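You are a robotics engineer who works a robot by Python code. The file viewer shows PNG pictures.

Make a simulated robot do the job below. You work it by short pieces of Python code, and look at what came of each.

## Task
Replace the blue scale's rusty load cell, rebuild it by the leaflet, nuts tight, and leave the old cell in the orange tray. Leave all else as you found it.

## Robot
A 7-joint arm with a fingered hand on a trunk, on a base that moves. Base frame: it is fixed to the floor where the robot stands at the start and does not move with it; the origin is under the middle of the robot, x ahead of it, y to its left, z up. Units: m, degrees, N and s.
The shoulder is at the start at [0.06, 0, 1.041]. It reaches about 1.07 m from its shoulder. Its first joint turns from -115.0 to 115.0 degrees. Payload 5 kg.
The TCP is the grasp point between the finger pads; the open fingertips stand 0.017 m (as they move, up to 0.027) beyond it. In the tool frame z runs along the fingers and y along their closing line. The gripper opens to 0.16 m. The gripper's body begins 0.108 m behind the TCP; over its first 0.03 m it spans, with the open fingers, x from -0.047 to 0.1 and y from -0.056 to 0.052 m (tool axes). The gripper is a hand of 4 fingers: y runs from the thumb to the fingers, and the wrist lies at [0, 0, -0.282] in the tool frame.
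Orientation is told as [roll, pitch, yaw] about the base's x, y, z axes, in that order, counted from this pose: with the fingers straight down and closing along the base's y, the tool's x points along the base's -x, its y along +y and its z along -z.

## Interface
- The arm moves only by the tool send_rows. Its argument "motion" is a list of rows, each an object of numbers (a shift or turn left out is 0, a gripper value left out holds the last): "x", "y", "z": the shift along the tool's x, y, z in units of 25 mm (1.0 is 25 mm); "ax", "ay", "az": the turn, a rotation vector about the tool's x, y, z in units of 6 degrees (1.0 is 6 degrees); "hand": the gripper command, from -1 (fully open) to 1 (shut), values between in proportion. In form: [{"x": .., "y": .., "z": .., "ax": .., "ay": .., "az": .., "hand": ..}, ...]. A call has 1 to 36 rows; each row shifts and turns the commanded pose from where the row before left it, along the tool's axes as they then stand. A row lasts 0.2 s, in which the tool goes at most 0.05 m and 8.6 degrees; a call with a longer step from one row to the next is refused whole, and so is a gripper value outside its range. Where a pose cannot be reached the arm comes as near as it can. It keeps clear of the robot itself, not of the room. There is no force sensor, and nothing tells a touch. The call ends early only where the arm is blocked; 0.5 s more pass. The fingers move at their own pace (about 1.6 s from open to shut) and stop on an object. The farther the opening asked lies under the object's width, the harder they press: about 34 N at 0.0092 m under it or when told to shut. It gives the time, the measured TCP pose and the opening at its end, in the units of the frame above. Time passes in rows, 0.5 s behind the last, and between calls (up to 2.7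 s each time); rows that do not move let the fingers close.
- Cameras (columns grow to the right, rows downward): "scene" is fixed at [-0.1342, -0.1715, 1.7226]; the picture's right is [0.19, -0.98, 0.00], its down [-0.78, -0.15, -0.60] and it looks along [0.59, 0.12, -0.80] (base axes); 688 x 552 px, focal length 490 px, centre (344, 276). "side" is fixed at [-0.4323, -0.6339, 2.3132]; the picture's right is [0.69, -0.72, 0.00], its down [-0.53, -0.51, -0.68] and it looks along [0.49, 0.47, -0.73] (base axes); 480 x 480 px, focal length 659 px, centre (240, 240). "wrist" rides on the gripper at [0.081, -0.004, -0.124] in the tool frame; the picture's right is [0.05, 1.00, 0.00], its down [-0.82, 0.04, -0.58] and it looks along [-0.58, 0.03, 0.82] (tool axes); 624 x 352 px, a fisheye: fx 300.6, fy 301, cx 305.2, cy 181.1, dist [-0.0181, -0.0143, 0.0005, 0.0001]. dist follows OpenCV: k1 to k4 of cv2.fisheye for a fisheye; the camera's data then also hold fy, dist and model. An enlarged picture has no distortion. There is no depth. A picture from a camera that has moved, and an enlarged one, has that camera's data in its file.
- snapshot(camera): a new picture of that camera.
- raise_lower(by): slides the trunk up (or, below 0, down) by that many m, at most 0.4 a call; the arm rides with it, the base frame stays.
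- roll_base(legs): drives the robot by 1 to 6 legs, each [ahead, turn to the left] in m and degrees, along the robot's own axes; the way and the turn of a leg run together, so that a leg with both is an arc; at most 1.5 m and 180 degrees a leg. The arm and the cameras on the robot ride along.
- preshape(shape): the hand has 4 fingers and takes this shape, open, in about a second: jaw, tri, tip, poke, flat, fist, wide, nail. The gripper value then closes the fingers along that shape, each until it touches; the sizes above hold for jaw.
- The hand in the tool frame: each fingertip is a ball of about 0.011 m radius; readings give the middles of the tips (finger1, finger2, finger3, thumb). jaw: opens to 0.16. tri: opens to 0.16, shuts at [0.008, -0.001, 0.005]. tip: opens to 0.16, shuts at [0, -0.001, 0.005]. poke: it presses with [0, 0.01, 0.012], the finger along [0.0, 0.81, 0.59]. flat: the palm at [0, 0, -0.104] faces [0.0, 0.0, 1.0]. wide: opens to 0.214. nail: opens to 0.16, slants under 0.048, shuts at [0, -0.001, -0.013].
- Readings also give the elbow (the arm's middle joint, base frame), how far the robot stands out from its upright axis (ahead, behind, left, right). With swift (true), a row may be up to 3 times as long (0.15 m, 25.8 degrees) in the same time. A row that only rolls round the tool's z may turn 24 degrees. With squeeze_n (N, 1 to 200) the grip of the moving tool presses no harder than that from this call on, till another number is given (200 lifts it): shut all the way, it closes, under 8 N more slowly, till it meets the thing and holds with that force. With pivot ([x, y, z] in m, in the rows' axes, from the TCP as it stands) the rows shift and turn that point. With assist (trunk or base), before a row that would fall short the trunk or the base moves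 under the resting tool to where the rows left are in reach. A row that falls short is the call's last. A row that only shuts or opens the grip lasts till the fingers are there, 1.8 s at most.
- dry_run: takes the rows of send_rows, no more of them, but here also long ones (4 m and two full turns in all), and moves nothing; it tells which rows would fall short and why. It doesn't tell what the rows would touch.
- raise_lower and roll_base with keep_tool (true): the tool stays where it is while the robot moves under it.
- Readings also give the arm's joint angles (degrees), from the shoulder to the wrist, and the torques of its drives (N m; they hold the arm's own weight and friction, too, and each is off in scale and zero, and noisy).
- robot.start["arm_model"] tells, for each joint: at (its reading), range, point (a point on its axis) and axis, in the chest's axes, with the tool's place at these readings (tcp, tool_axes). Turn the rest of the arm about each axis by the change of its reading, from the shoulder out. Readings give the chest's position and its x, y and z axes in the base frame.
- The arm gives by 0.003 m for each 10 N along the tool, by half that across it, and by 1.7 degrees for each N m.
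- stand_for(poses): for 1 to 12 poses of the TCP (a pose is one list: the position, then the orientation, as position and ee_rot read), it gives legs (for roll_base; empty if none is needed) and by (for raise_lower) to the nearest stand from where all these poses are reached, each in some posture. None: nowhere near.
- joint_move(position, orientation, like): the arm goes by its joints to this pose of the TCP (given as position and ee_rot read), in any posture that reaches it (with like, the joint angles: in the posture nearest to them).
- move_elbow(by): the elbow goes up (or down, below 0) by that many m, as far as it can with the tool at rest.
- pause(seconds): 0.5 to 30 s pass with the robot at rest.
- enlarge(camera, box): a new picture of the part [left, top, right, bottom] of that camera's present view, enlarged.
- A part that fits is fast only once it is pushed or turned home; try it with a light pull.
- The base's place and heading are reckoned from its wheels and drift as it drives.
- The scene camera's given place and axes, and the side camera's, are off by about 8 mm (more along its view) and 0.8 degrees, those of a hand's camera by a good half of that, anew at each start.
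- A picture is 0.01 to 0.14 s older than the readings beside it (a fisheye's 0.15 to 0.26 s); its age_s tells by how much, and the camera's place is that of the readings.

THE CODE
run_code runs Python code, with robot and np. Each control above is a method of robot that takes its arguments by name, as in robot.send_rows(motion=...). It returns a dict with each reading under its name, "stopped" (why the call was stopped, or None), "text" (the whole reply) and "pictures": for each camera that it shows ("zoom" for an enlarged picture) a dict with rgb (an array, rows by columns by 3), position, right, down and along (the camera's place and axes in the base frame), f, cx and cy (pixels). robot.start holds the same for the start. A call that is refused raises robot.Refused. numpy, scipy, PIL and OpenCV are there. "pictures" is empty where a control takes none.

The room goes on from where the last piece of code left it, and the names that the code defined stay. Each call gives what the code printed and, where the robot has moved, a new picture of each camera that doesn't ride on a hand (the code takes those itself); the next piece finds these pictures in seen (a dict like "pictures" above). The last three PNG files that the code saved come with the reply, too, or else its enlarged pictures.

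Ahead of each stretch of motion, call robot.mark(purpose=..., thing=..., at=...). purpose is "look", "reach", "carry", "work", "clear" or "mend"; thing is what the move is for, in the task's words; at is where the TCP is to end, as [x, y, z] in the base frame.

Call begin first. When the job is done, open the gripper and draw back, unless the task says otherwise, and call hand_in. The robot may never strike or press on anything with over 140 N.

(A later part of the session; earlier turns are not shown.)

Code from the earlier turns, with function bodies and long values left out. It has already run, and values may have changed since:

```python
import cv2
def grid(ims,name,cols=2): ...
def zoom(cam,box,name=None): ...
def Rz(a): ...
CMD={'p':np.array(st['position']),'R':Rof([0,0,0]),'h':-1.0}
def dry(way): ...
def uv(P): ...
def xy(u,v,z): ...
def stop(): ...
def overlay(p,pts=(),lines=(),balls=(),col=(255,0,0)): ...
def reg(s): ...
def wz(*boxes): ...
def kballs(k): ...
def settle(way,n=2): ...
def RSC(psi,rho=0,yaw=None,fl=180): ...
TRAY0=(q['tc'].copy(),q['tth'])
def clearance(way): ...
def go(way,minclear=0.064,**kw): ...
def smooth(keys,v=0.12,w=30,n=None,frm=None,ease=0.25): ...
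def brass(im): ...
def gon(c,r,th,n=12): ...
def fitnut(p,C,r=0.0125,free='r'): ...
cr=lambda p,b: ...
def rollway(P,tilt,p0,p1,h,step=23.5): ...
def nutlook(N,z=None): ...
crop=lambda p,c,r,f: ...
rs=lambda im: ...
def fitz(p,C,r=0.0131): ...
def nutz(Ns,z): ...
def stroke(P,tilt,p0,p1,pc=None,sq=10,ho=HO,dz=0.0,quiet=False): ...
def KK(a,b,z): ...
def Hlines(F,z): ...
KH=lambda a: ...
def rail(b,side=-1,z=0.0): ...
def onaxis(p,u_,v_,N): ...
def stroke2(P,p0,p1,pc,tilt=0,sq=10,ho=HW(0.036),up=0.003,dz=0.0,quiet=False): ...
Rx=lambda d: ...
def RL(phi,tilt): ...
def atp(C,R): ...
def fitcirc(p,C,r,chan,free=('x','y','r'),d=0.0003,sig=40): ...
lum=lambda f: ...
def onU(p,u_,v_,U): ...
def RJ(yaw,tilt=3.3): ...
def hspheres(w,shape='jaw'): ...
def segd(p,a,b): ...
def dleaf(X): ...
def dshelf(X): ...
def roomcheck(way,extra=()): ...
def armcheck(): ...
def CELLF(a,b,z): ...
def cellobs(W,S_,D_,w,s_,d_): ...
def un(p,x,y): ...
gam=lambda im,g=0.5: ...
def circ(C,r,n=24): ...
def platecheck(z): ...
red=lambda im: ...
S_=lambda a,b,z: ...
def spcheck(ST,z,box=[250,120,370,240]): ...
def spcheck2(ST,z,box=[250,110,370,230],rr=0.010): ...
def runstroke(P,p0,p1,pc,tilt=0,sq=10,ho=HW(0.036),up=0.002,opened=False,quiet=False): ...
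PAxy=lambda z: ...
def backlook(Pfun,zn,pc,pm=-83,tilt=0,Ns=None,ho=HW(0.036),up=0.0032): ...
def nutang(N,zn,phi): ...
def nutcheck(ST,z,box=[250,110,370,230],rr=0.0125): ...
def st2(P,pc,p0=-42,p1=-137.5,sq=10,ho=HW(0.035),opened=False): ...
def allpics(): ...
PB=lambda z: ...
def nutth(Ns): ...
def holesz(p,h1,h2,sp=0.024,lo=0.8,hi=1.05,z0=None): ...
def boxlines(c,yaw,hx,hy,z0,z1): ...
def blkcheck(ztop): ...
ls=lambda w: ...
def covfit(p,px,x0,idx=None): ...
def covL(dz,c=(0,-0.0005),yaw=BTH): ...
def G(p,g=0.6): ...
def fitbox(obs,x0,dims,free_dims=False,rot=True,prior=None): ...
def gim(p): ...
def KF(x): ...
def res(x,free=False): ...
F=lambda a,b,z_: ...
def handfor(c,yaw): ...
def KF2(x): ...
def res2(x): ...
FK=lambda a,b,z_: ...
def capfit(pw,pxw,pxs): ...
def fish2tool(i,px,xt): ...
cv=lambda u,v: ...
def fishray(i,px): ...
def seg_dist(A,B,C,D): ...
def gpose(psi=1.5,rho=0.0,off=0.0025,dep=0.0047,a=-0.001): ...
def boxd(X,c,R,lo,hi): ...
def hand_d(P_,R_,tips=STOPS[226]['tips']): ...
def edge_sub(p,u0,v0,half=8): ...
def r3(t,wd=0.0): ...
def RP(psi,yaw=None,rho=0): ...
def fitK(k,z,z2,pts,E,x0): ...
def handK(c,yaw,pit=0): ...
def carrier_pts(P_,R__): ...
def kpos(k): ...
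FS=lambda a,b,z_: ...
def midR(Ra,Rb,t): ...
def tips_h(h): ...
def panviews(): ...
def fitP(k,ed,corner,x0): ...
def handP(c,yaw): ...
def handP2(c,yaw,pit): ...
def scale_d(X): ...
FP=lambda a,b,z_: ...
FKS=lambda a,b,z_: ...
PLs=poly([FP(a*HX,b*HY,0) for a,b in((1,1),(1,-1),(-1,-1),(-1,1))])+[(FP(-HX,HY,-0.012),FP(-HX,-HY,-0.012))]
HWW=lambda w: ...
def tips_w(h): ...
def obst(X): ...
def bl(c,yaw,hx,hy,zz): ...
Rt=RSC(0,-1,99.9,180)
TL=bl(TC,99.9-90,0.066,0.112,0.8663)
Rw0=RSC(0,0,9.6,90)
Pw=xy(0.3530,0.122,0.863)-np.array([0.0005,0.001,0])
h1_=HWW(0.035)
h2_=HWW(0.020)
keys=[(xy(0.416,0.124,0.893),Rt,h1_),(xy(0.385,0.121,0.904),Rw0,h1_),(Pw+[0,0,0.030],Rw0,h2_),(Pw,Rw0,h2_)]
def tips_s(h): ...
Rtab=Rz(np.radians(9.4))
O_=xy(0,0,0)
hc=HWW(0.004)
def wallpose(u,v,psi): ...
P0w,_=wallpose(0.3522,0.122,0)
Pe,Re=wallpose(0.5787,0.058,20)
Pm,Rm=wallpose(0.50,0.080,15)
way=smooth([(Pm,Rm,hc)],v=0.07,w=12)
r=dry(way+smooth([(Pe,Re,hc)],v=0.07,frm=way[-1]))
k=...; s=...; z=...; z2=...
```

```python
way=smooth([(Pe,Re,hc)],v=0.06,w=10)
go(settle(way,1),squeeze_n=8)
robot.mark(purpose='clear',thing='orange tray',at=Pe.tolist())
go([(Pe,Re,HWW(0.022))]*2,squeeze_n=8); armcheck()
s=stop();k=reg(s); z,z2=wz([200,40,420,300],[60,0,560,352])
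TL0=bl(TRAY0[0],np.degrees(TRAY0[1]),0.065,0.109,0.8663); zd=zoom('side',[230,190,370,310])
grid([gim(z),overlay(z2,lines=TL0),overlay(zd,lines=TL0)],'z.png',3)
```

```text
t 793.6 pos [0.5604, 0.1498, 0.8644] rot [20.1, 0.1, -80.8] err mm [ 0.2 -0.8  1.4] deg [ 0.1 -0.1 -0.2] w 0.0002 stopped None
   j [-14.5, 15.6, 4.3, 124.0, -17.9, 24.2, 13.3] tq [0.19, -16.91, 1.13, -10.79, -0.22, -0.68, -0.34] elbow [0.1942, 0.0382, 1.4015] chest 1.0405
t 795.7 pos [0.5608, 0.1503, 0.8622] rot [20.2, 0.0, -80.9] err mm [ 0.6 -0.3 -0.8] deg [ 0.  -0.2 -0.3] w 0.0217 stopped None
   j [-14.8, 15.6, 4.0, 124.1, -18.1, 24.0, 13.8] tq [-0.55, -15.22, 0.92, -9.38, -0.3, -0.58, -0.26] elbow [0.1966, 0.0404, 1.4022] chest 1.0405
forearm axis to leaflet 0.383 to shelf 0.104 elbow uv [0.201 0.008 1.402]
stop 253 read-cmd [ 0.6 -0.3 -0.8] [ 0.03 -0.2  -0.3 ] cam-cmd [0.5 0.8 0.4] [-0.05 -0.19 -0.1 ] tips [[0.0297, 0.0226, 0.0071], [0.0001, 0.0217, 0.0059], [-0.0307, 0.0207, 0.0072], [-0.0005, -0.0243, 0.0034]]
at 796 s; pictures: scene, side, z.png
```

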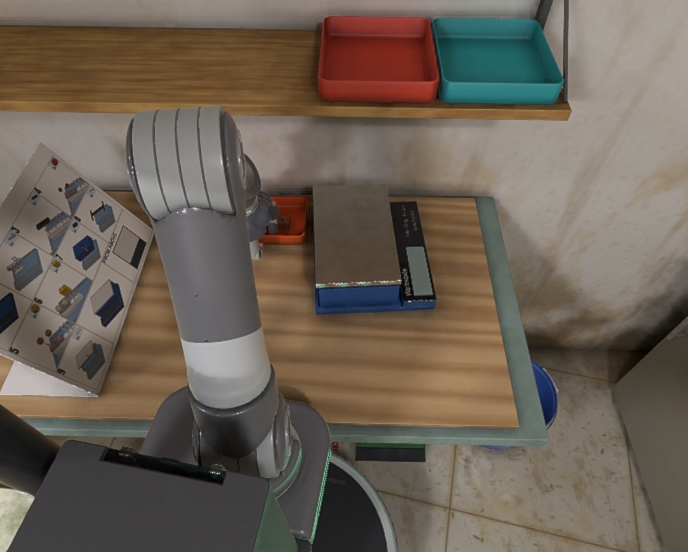

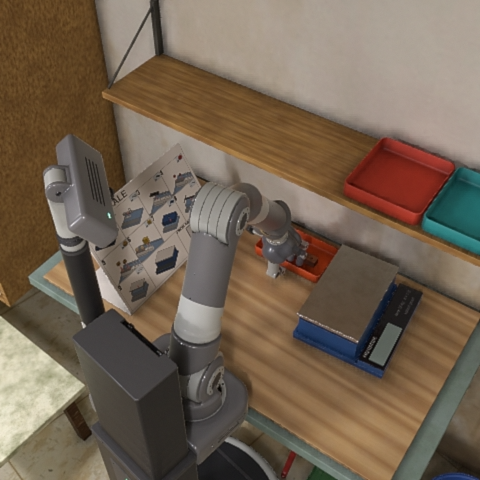

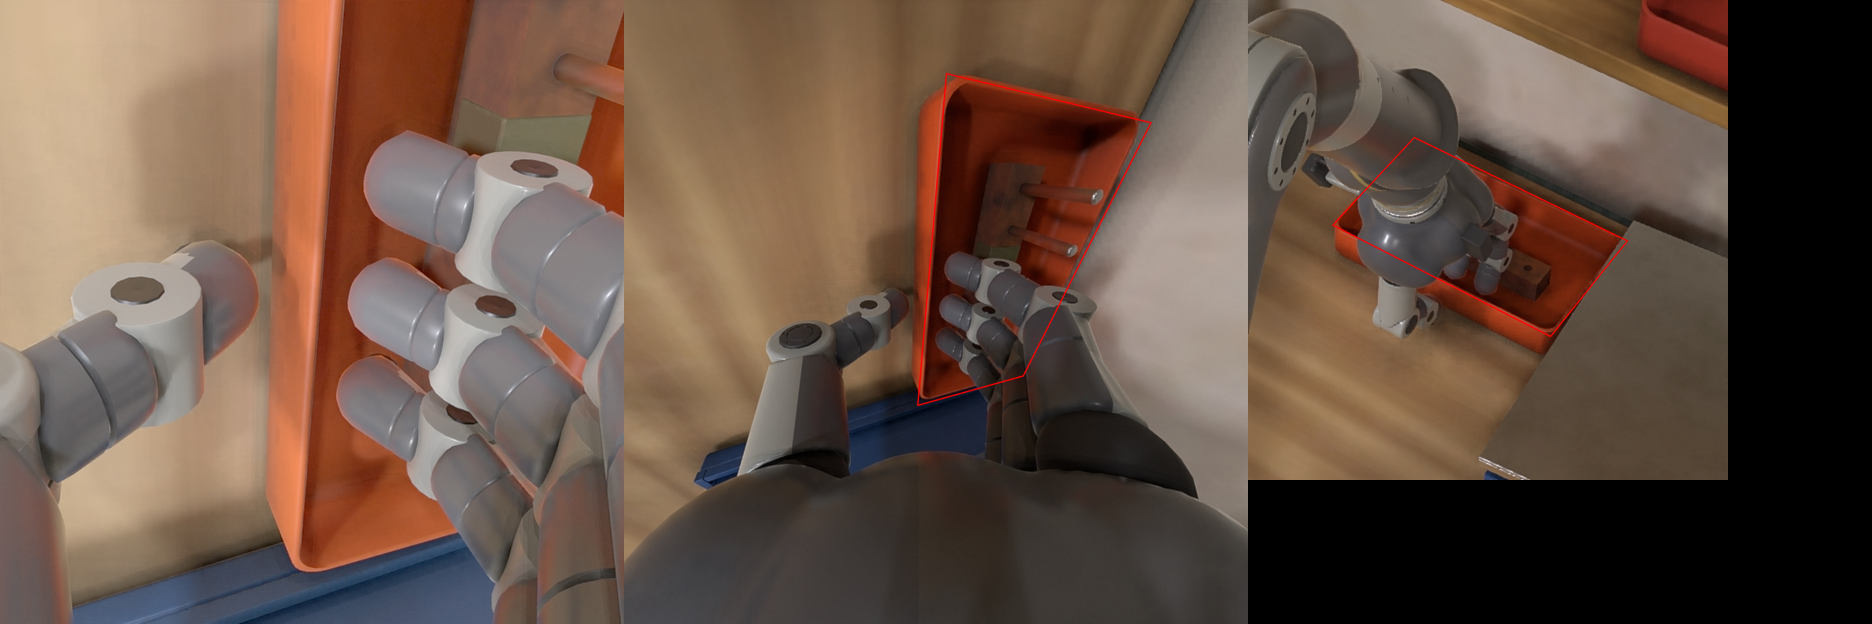

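```python
h_=HWW(0.022)
Pend=xy(0.385,0.08,0.965); Rend=RSC(5,0,9.4,90)
keys=[(Pe+np.array([0,0,0.036])-0.002*np.array([np.cos(0.164),np.sin(0.164),0]),RSC(23,0,9.4,90),h_),(xy(0.51,0.065,0.925),RSC(20,0,9.4,90),0.55),(Pend,Rend,-1.0)]
way=smooth(keys,v=0.11,w=20)
print(len(way),clearance(way)); print([np.round(uv(w_[0]),3).tolist() for w_ in way[:7]])
r=dry(way)
if 'every row' in r['text']:
    robot.mark(purpose='clear',thing='orange tray',at=Pend.tolist())
    go(settle(way,2),squeeze_n=200); armcheck()
    s=stop();k=reg(s)
    a=robot.snapshot(camera='scene')['pictures']['scene']; b=robot.snapshot(camera='side')['pictures']['side']
    a0=robot.start['pictures']['scene']['rgb']; b0=robot.start['pictures']['side']['rgb']
    grid([cv2.resize(x,None,fx=1.4,fy=1.4,interpolation=cv2.INTER_CUBIC) for x in (a0,a['rgb'])],'sc.png',2)
    grid([cv2.resize(x,None,fx=2,fy=2,interpolation=cv2.INTER_CUBIC) for x in (b0,b['rgb'])],'sd.png',2)
    zs=zoom('scene',[225,170,455,325]); zd=zoom('side',[240,205,430,385]); z2=wz([60,0,620,352])[0]
    grid([gim(zs),gim(zd),gim(z2)],'z.png',2)
```

```text
15 0.08939058687752417
[[0.577, 0.057, 0.866], [0.577, 0.057, 0.877], [0.576, 0.057, 0.891], [0.573, 0.057, 0.904], [0.556, 0.059, 0.912], [0.531, 0.062, 0.919], [0.508, 0.065, 0.926]]
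every row is in reach
fingertips at the last pose, as now bent (base frame): [[0.385, 0.175, 0.96], [0.389, 0.146, 0.961], [0.394, 0.116, 0.96], [0.344, 0.138, 0.959]]
t 799.6 pos [0.3678, 0.1408, 0.9639] rot [5.4, -0.3, -80.7] err mm [ 1.  -1.  -1.1] deg [-0.2 -0.4 -0.1] w 0.2072 stopped None
   j [-18.4, -11.3, 7.2, 134.5, -16.6, 60.3, 0.2] tq [-0.13, -5.27, 0.73, -11.51, -0.21, -0.17, -0.31] elbow [0.0239, -0.005, 1.4259] chest 1.0405
forearm axis to leaflet 0.431 to shelf 0.165 elbow uv [ 0.023 -0.009  1.426]
stop 254 read-cmd [ 1.  -1.  -1.1] [-0.23 -0.44 -0.1 ] cam-cmd [ 0.8  1.2 -1. ] [-0.23 -0.38  0.05] tips [[0.0297, 0.117, -0.0107], [-0.0004, 0.116, -0.0093], [-0.0299, 0.1172, -0.01], [0.0001, -0.1144, -0.0126]]
at 800 s; pictures: scene, side, sc.png, sd.png, z.png
```

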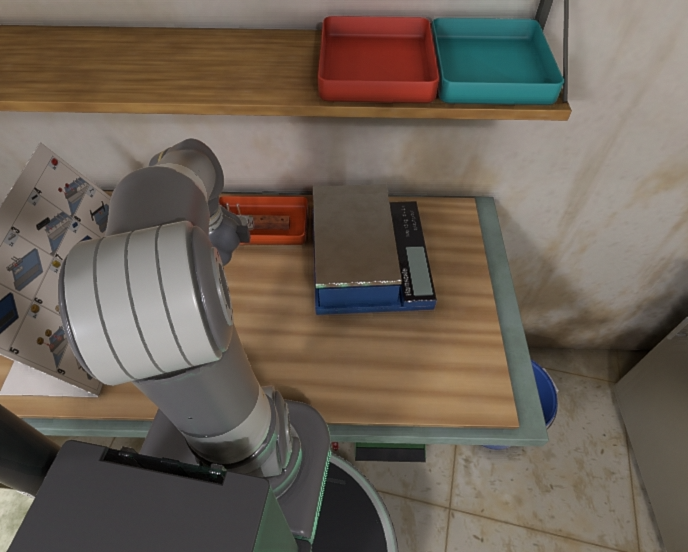

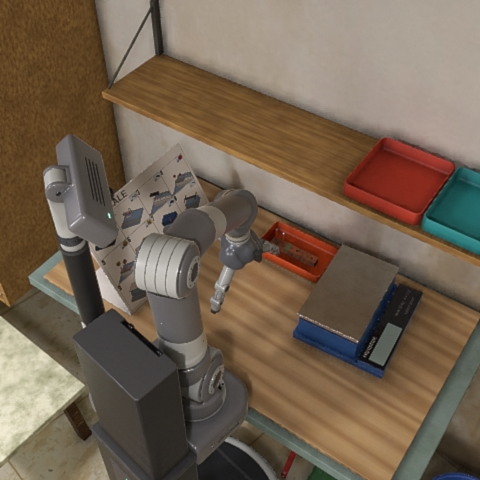

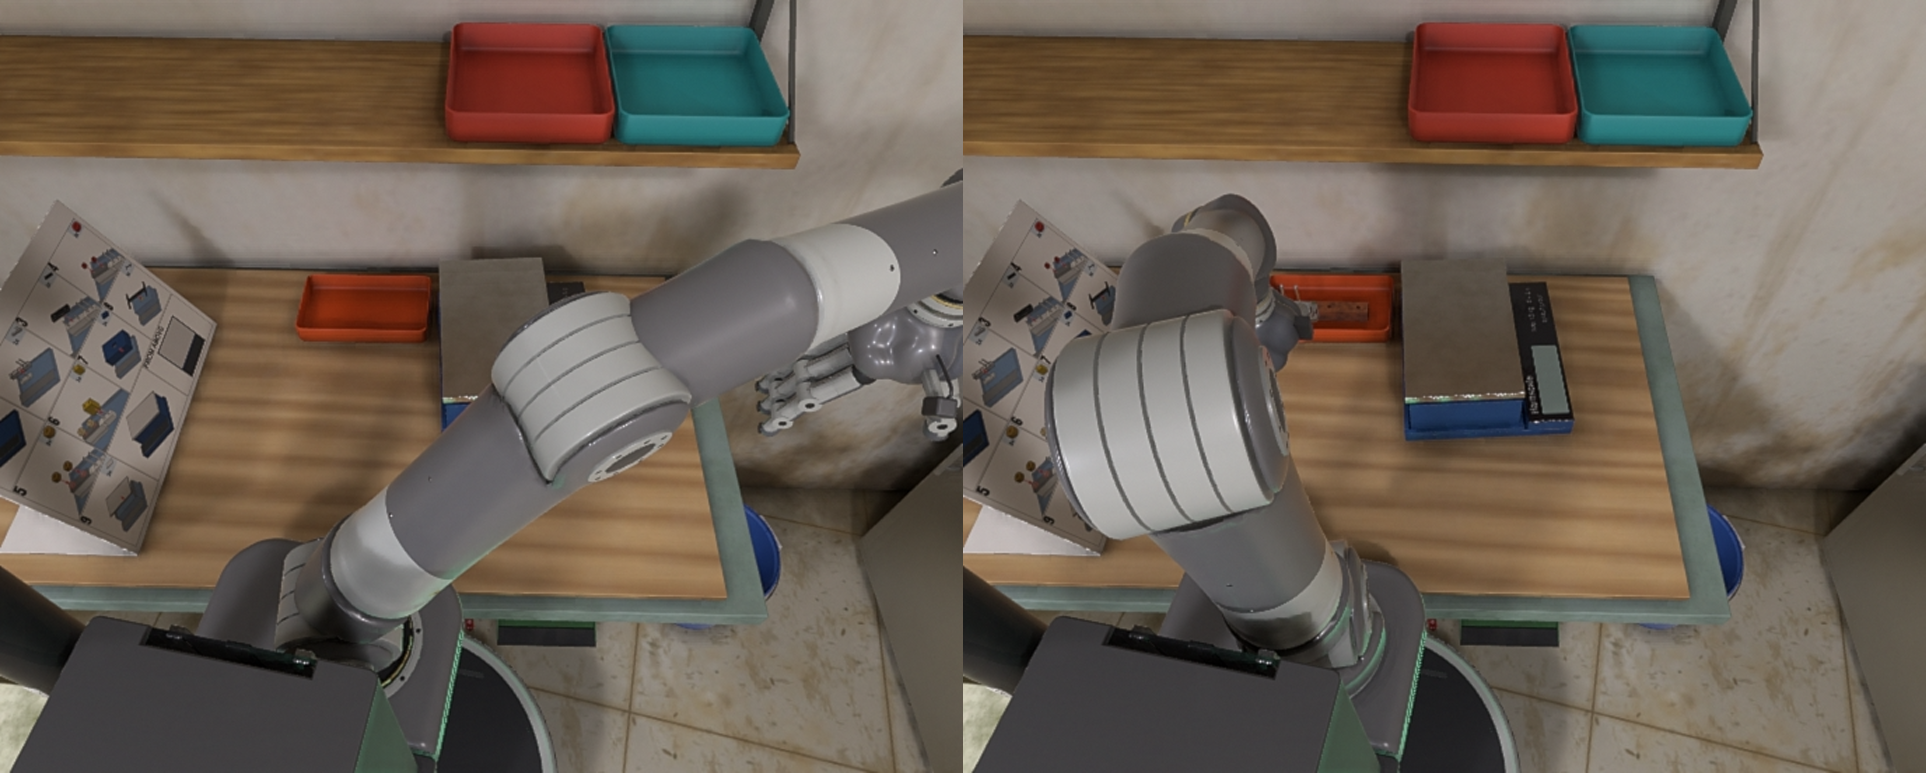

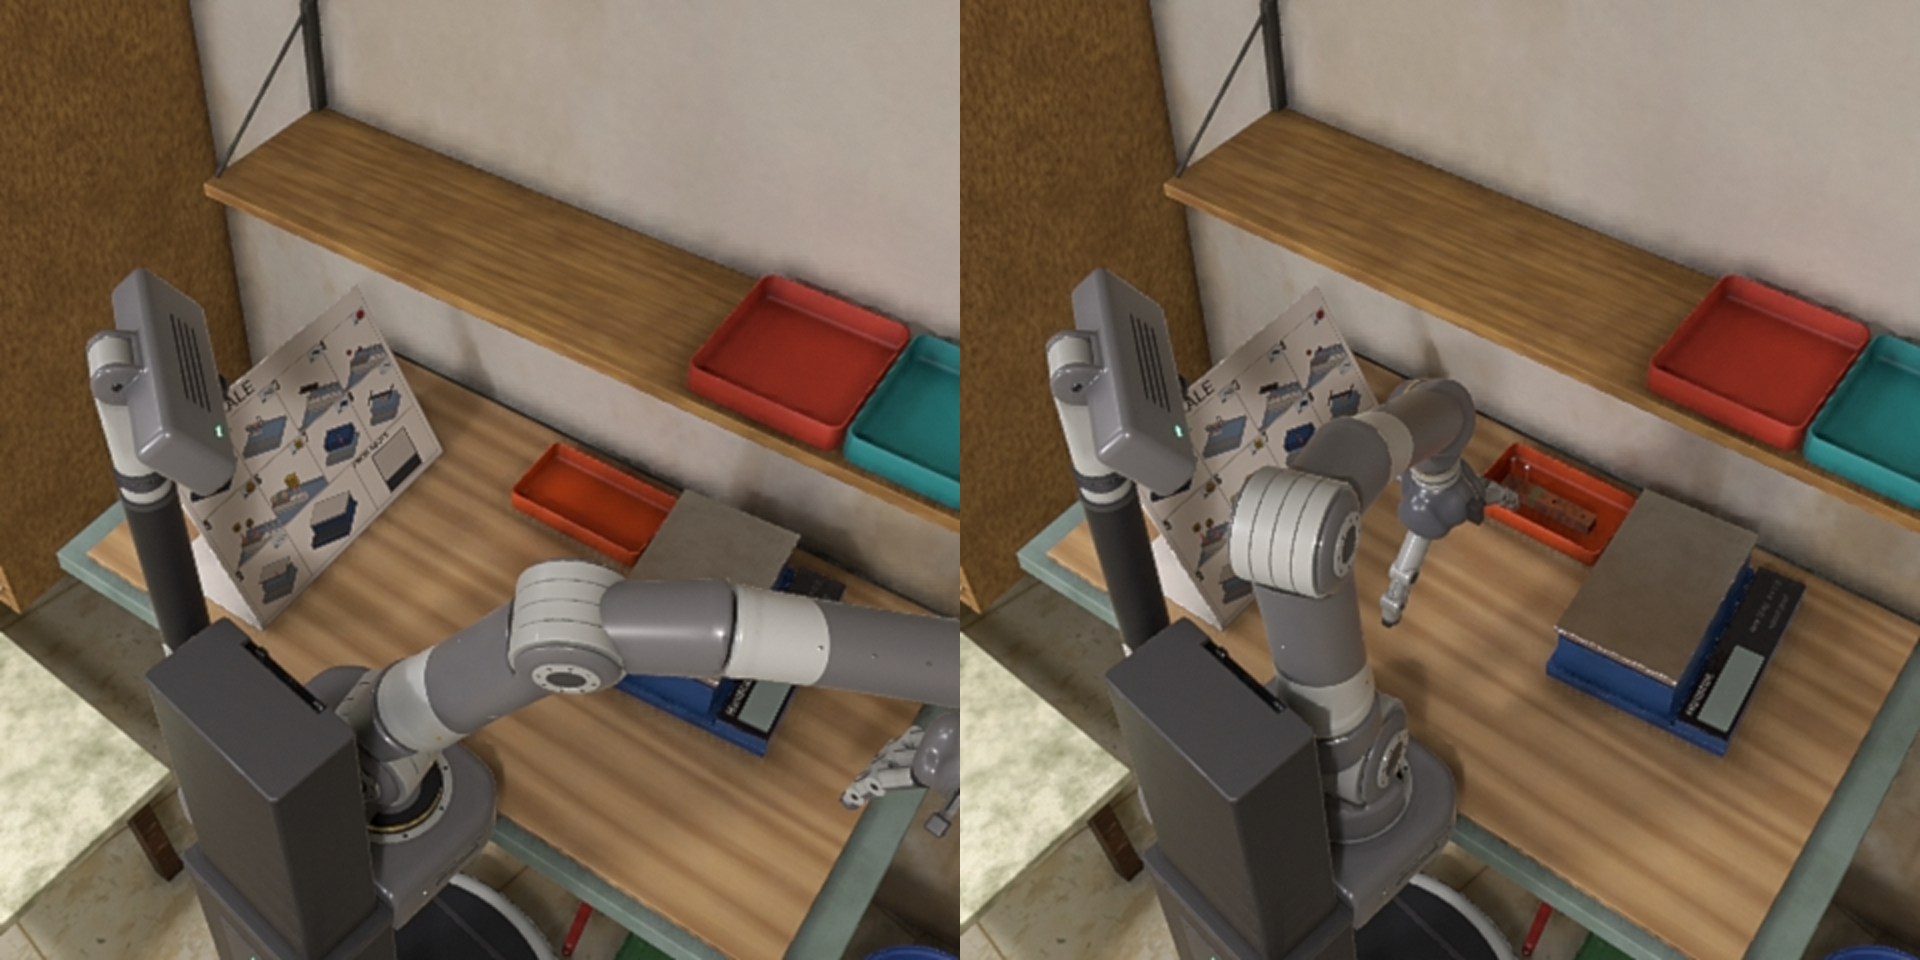

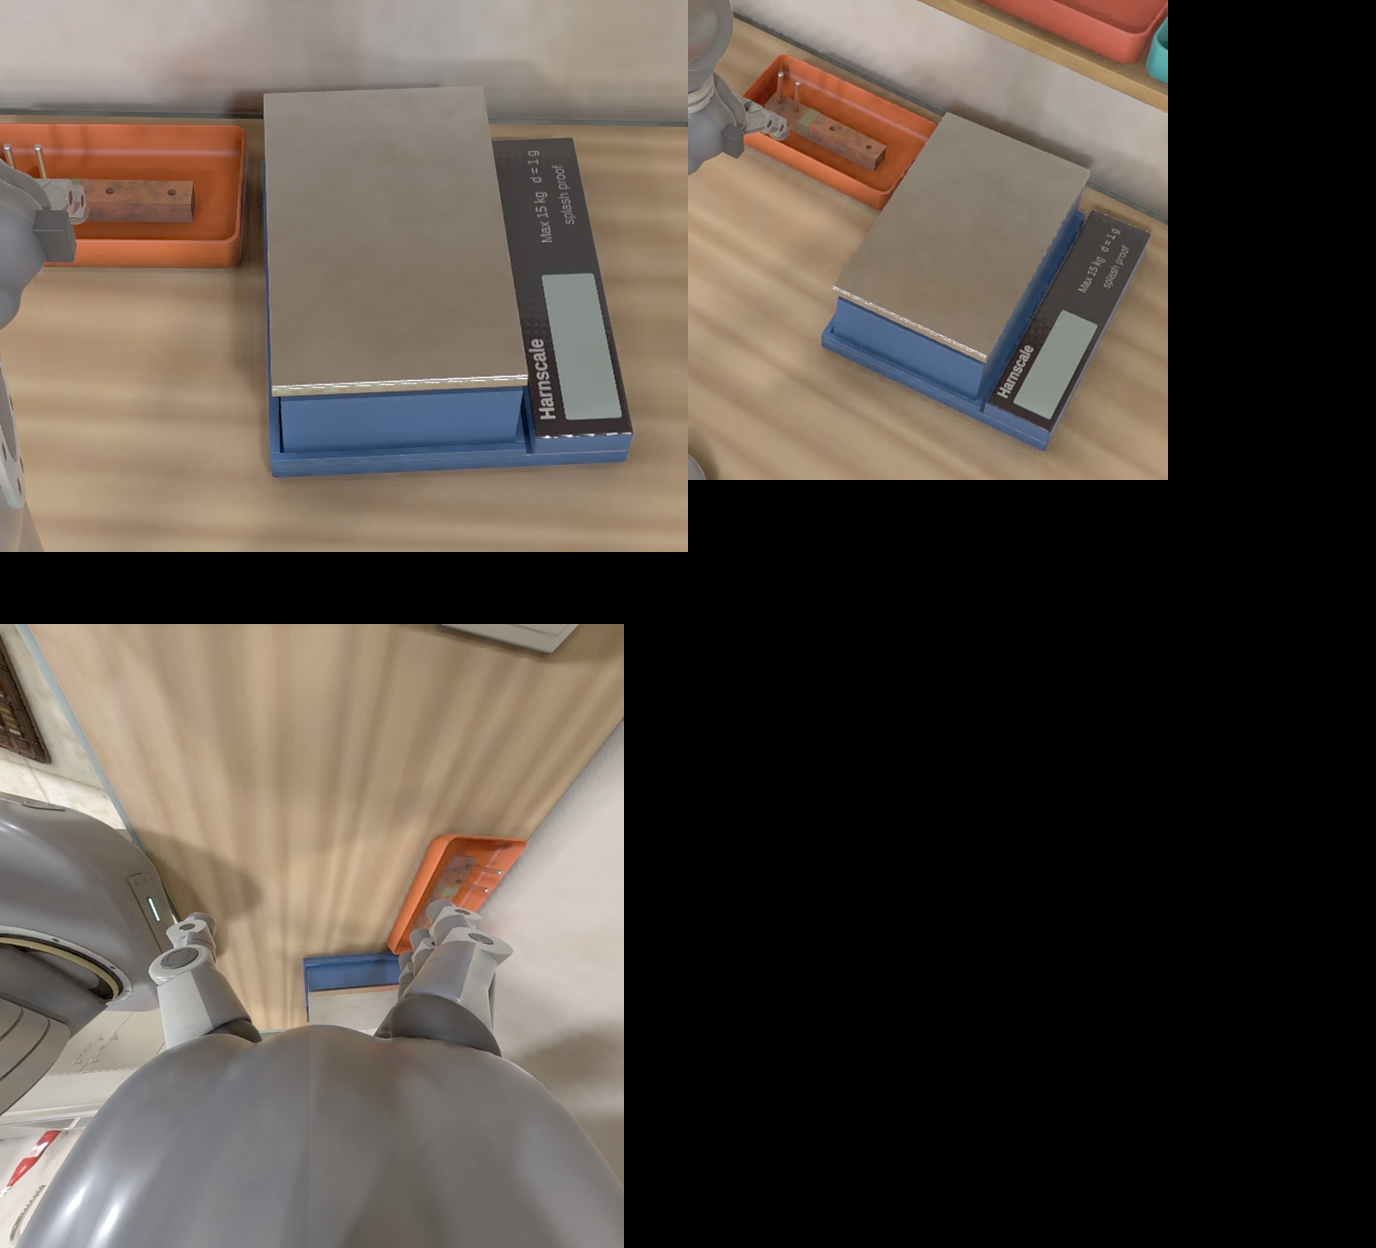

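```python
a1=a['rgb']; b1=b['rgb']
def crop(im,box,f): return cv2.resize(im[box[1]:box[3],box[0]:box[2]],None,fx=f,fy=f,interpolation=cv2.INTER_CUBIC)
grid([crop(a0,(295,175,405,215),8),crop(a1,(295,175,405,215),8),crop(a0,(295,270,405,310),8),crop(a1,(295,270,405,310),8),crop(b0,(320,235,430,285),8),crop(b1,(320,235,430,285),8)],'cmp.png',2)
zs=zoom('scene',[305,175,415,300]); zd=zoom('side',[292,238,408,350])
grid([overlay(G(zs),lines=PLs),overlay(G(zd),lines=PLs)],'z.png',2)
zf=zoom('side',[370,255,420,305]); zn=zoom('side',[330,305,380,355]); grid([gim(zf),gim(zn)],'z2.png',2)
print(robot.start['pictures']['scene']['position'],a['position'])
```

```text
[-0.1342 -0.1715  1.7226] [-0.1342 -0.1715  1.7226]
at 800 s; pictures: cmp.png, z.png, z2.png
```

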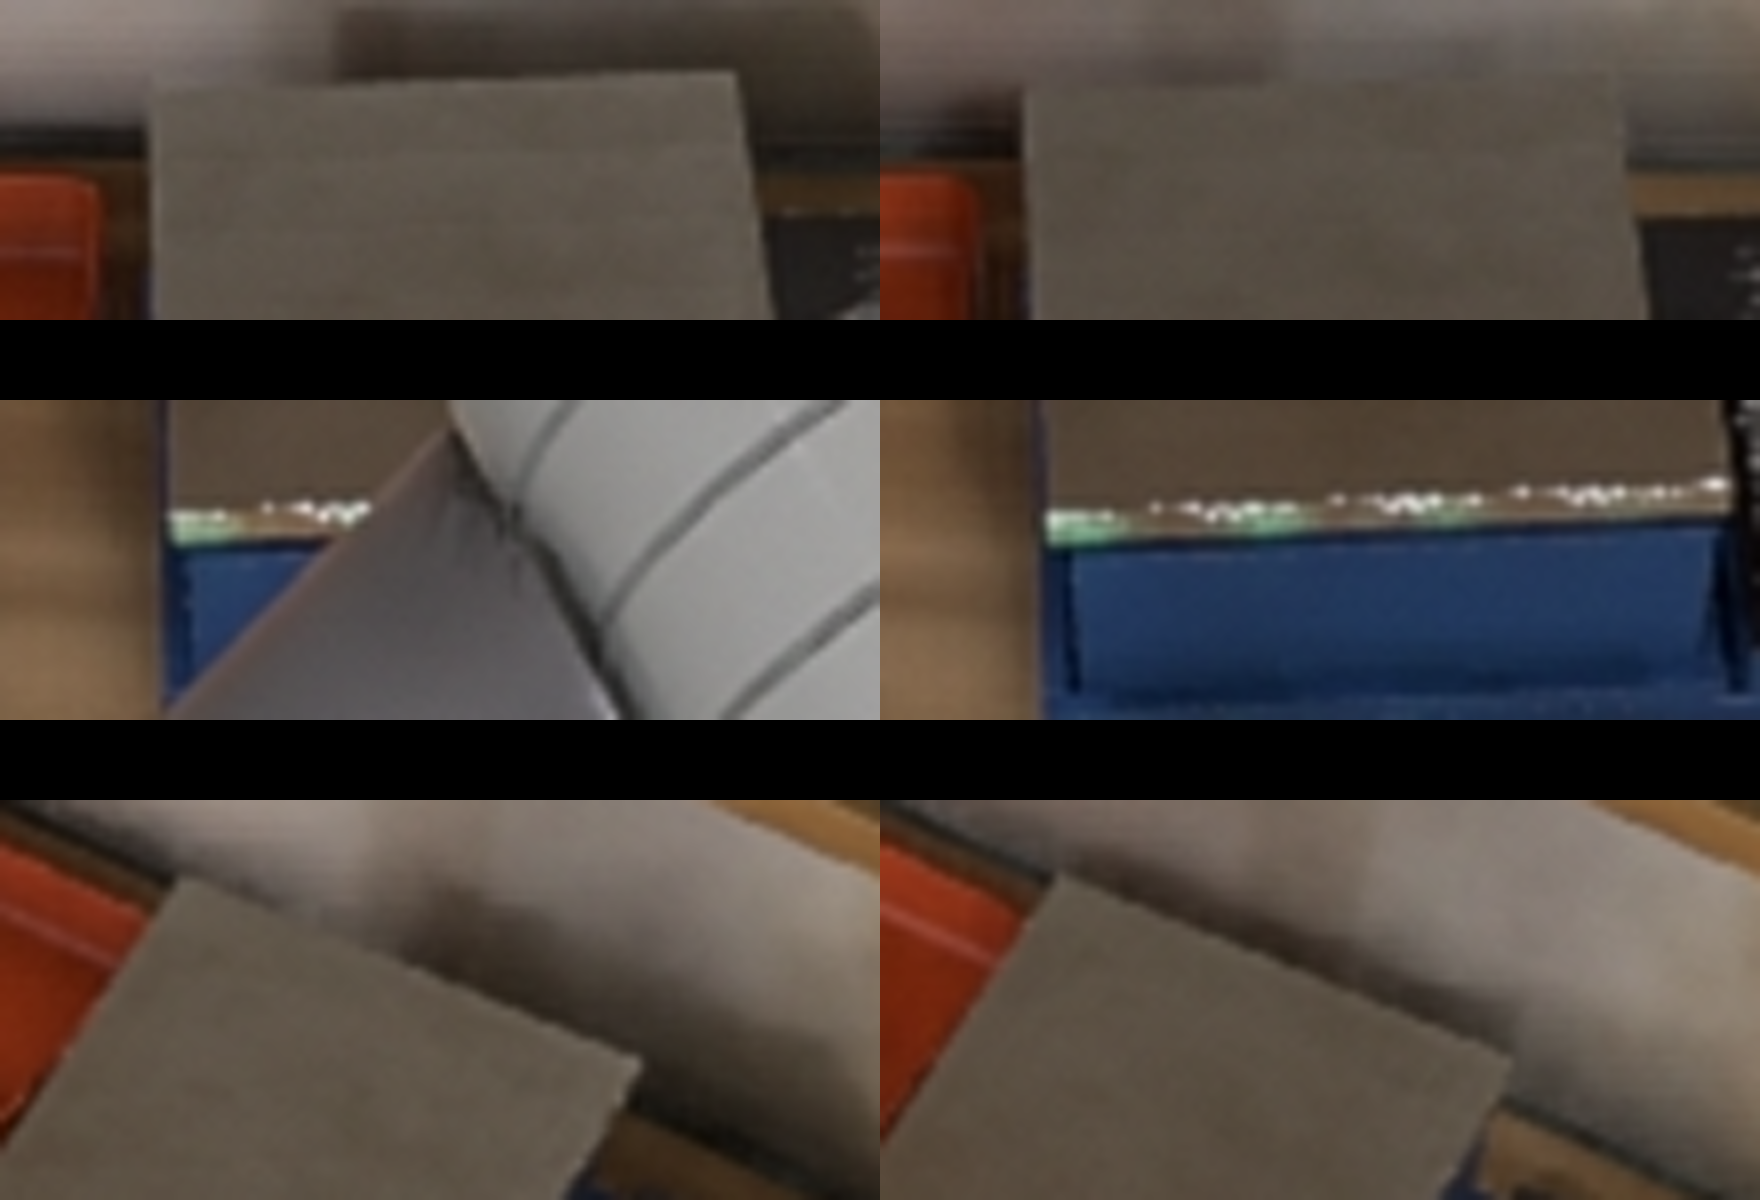

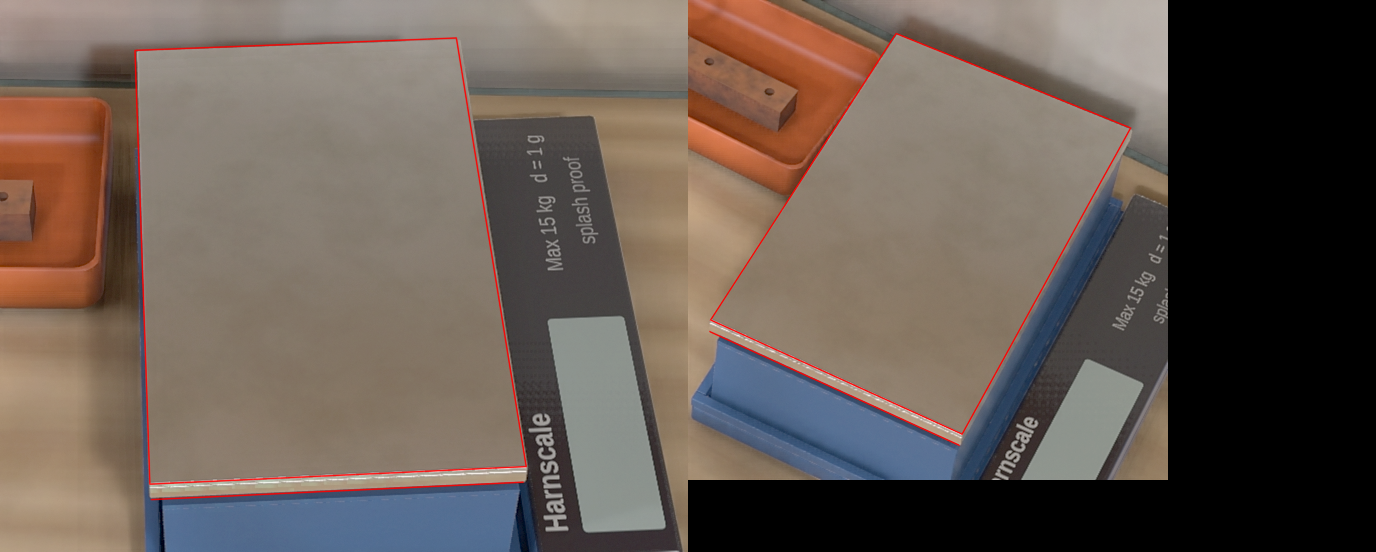

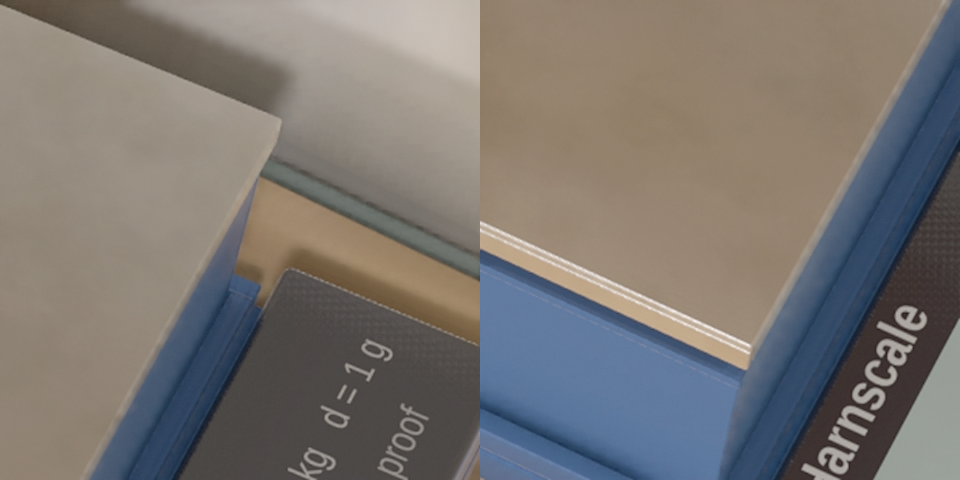

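Request:
hand_in()

```text
Handed in.
```

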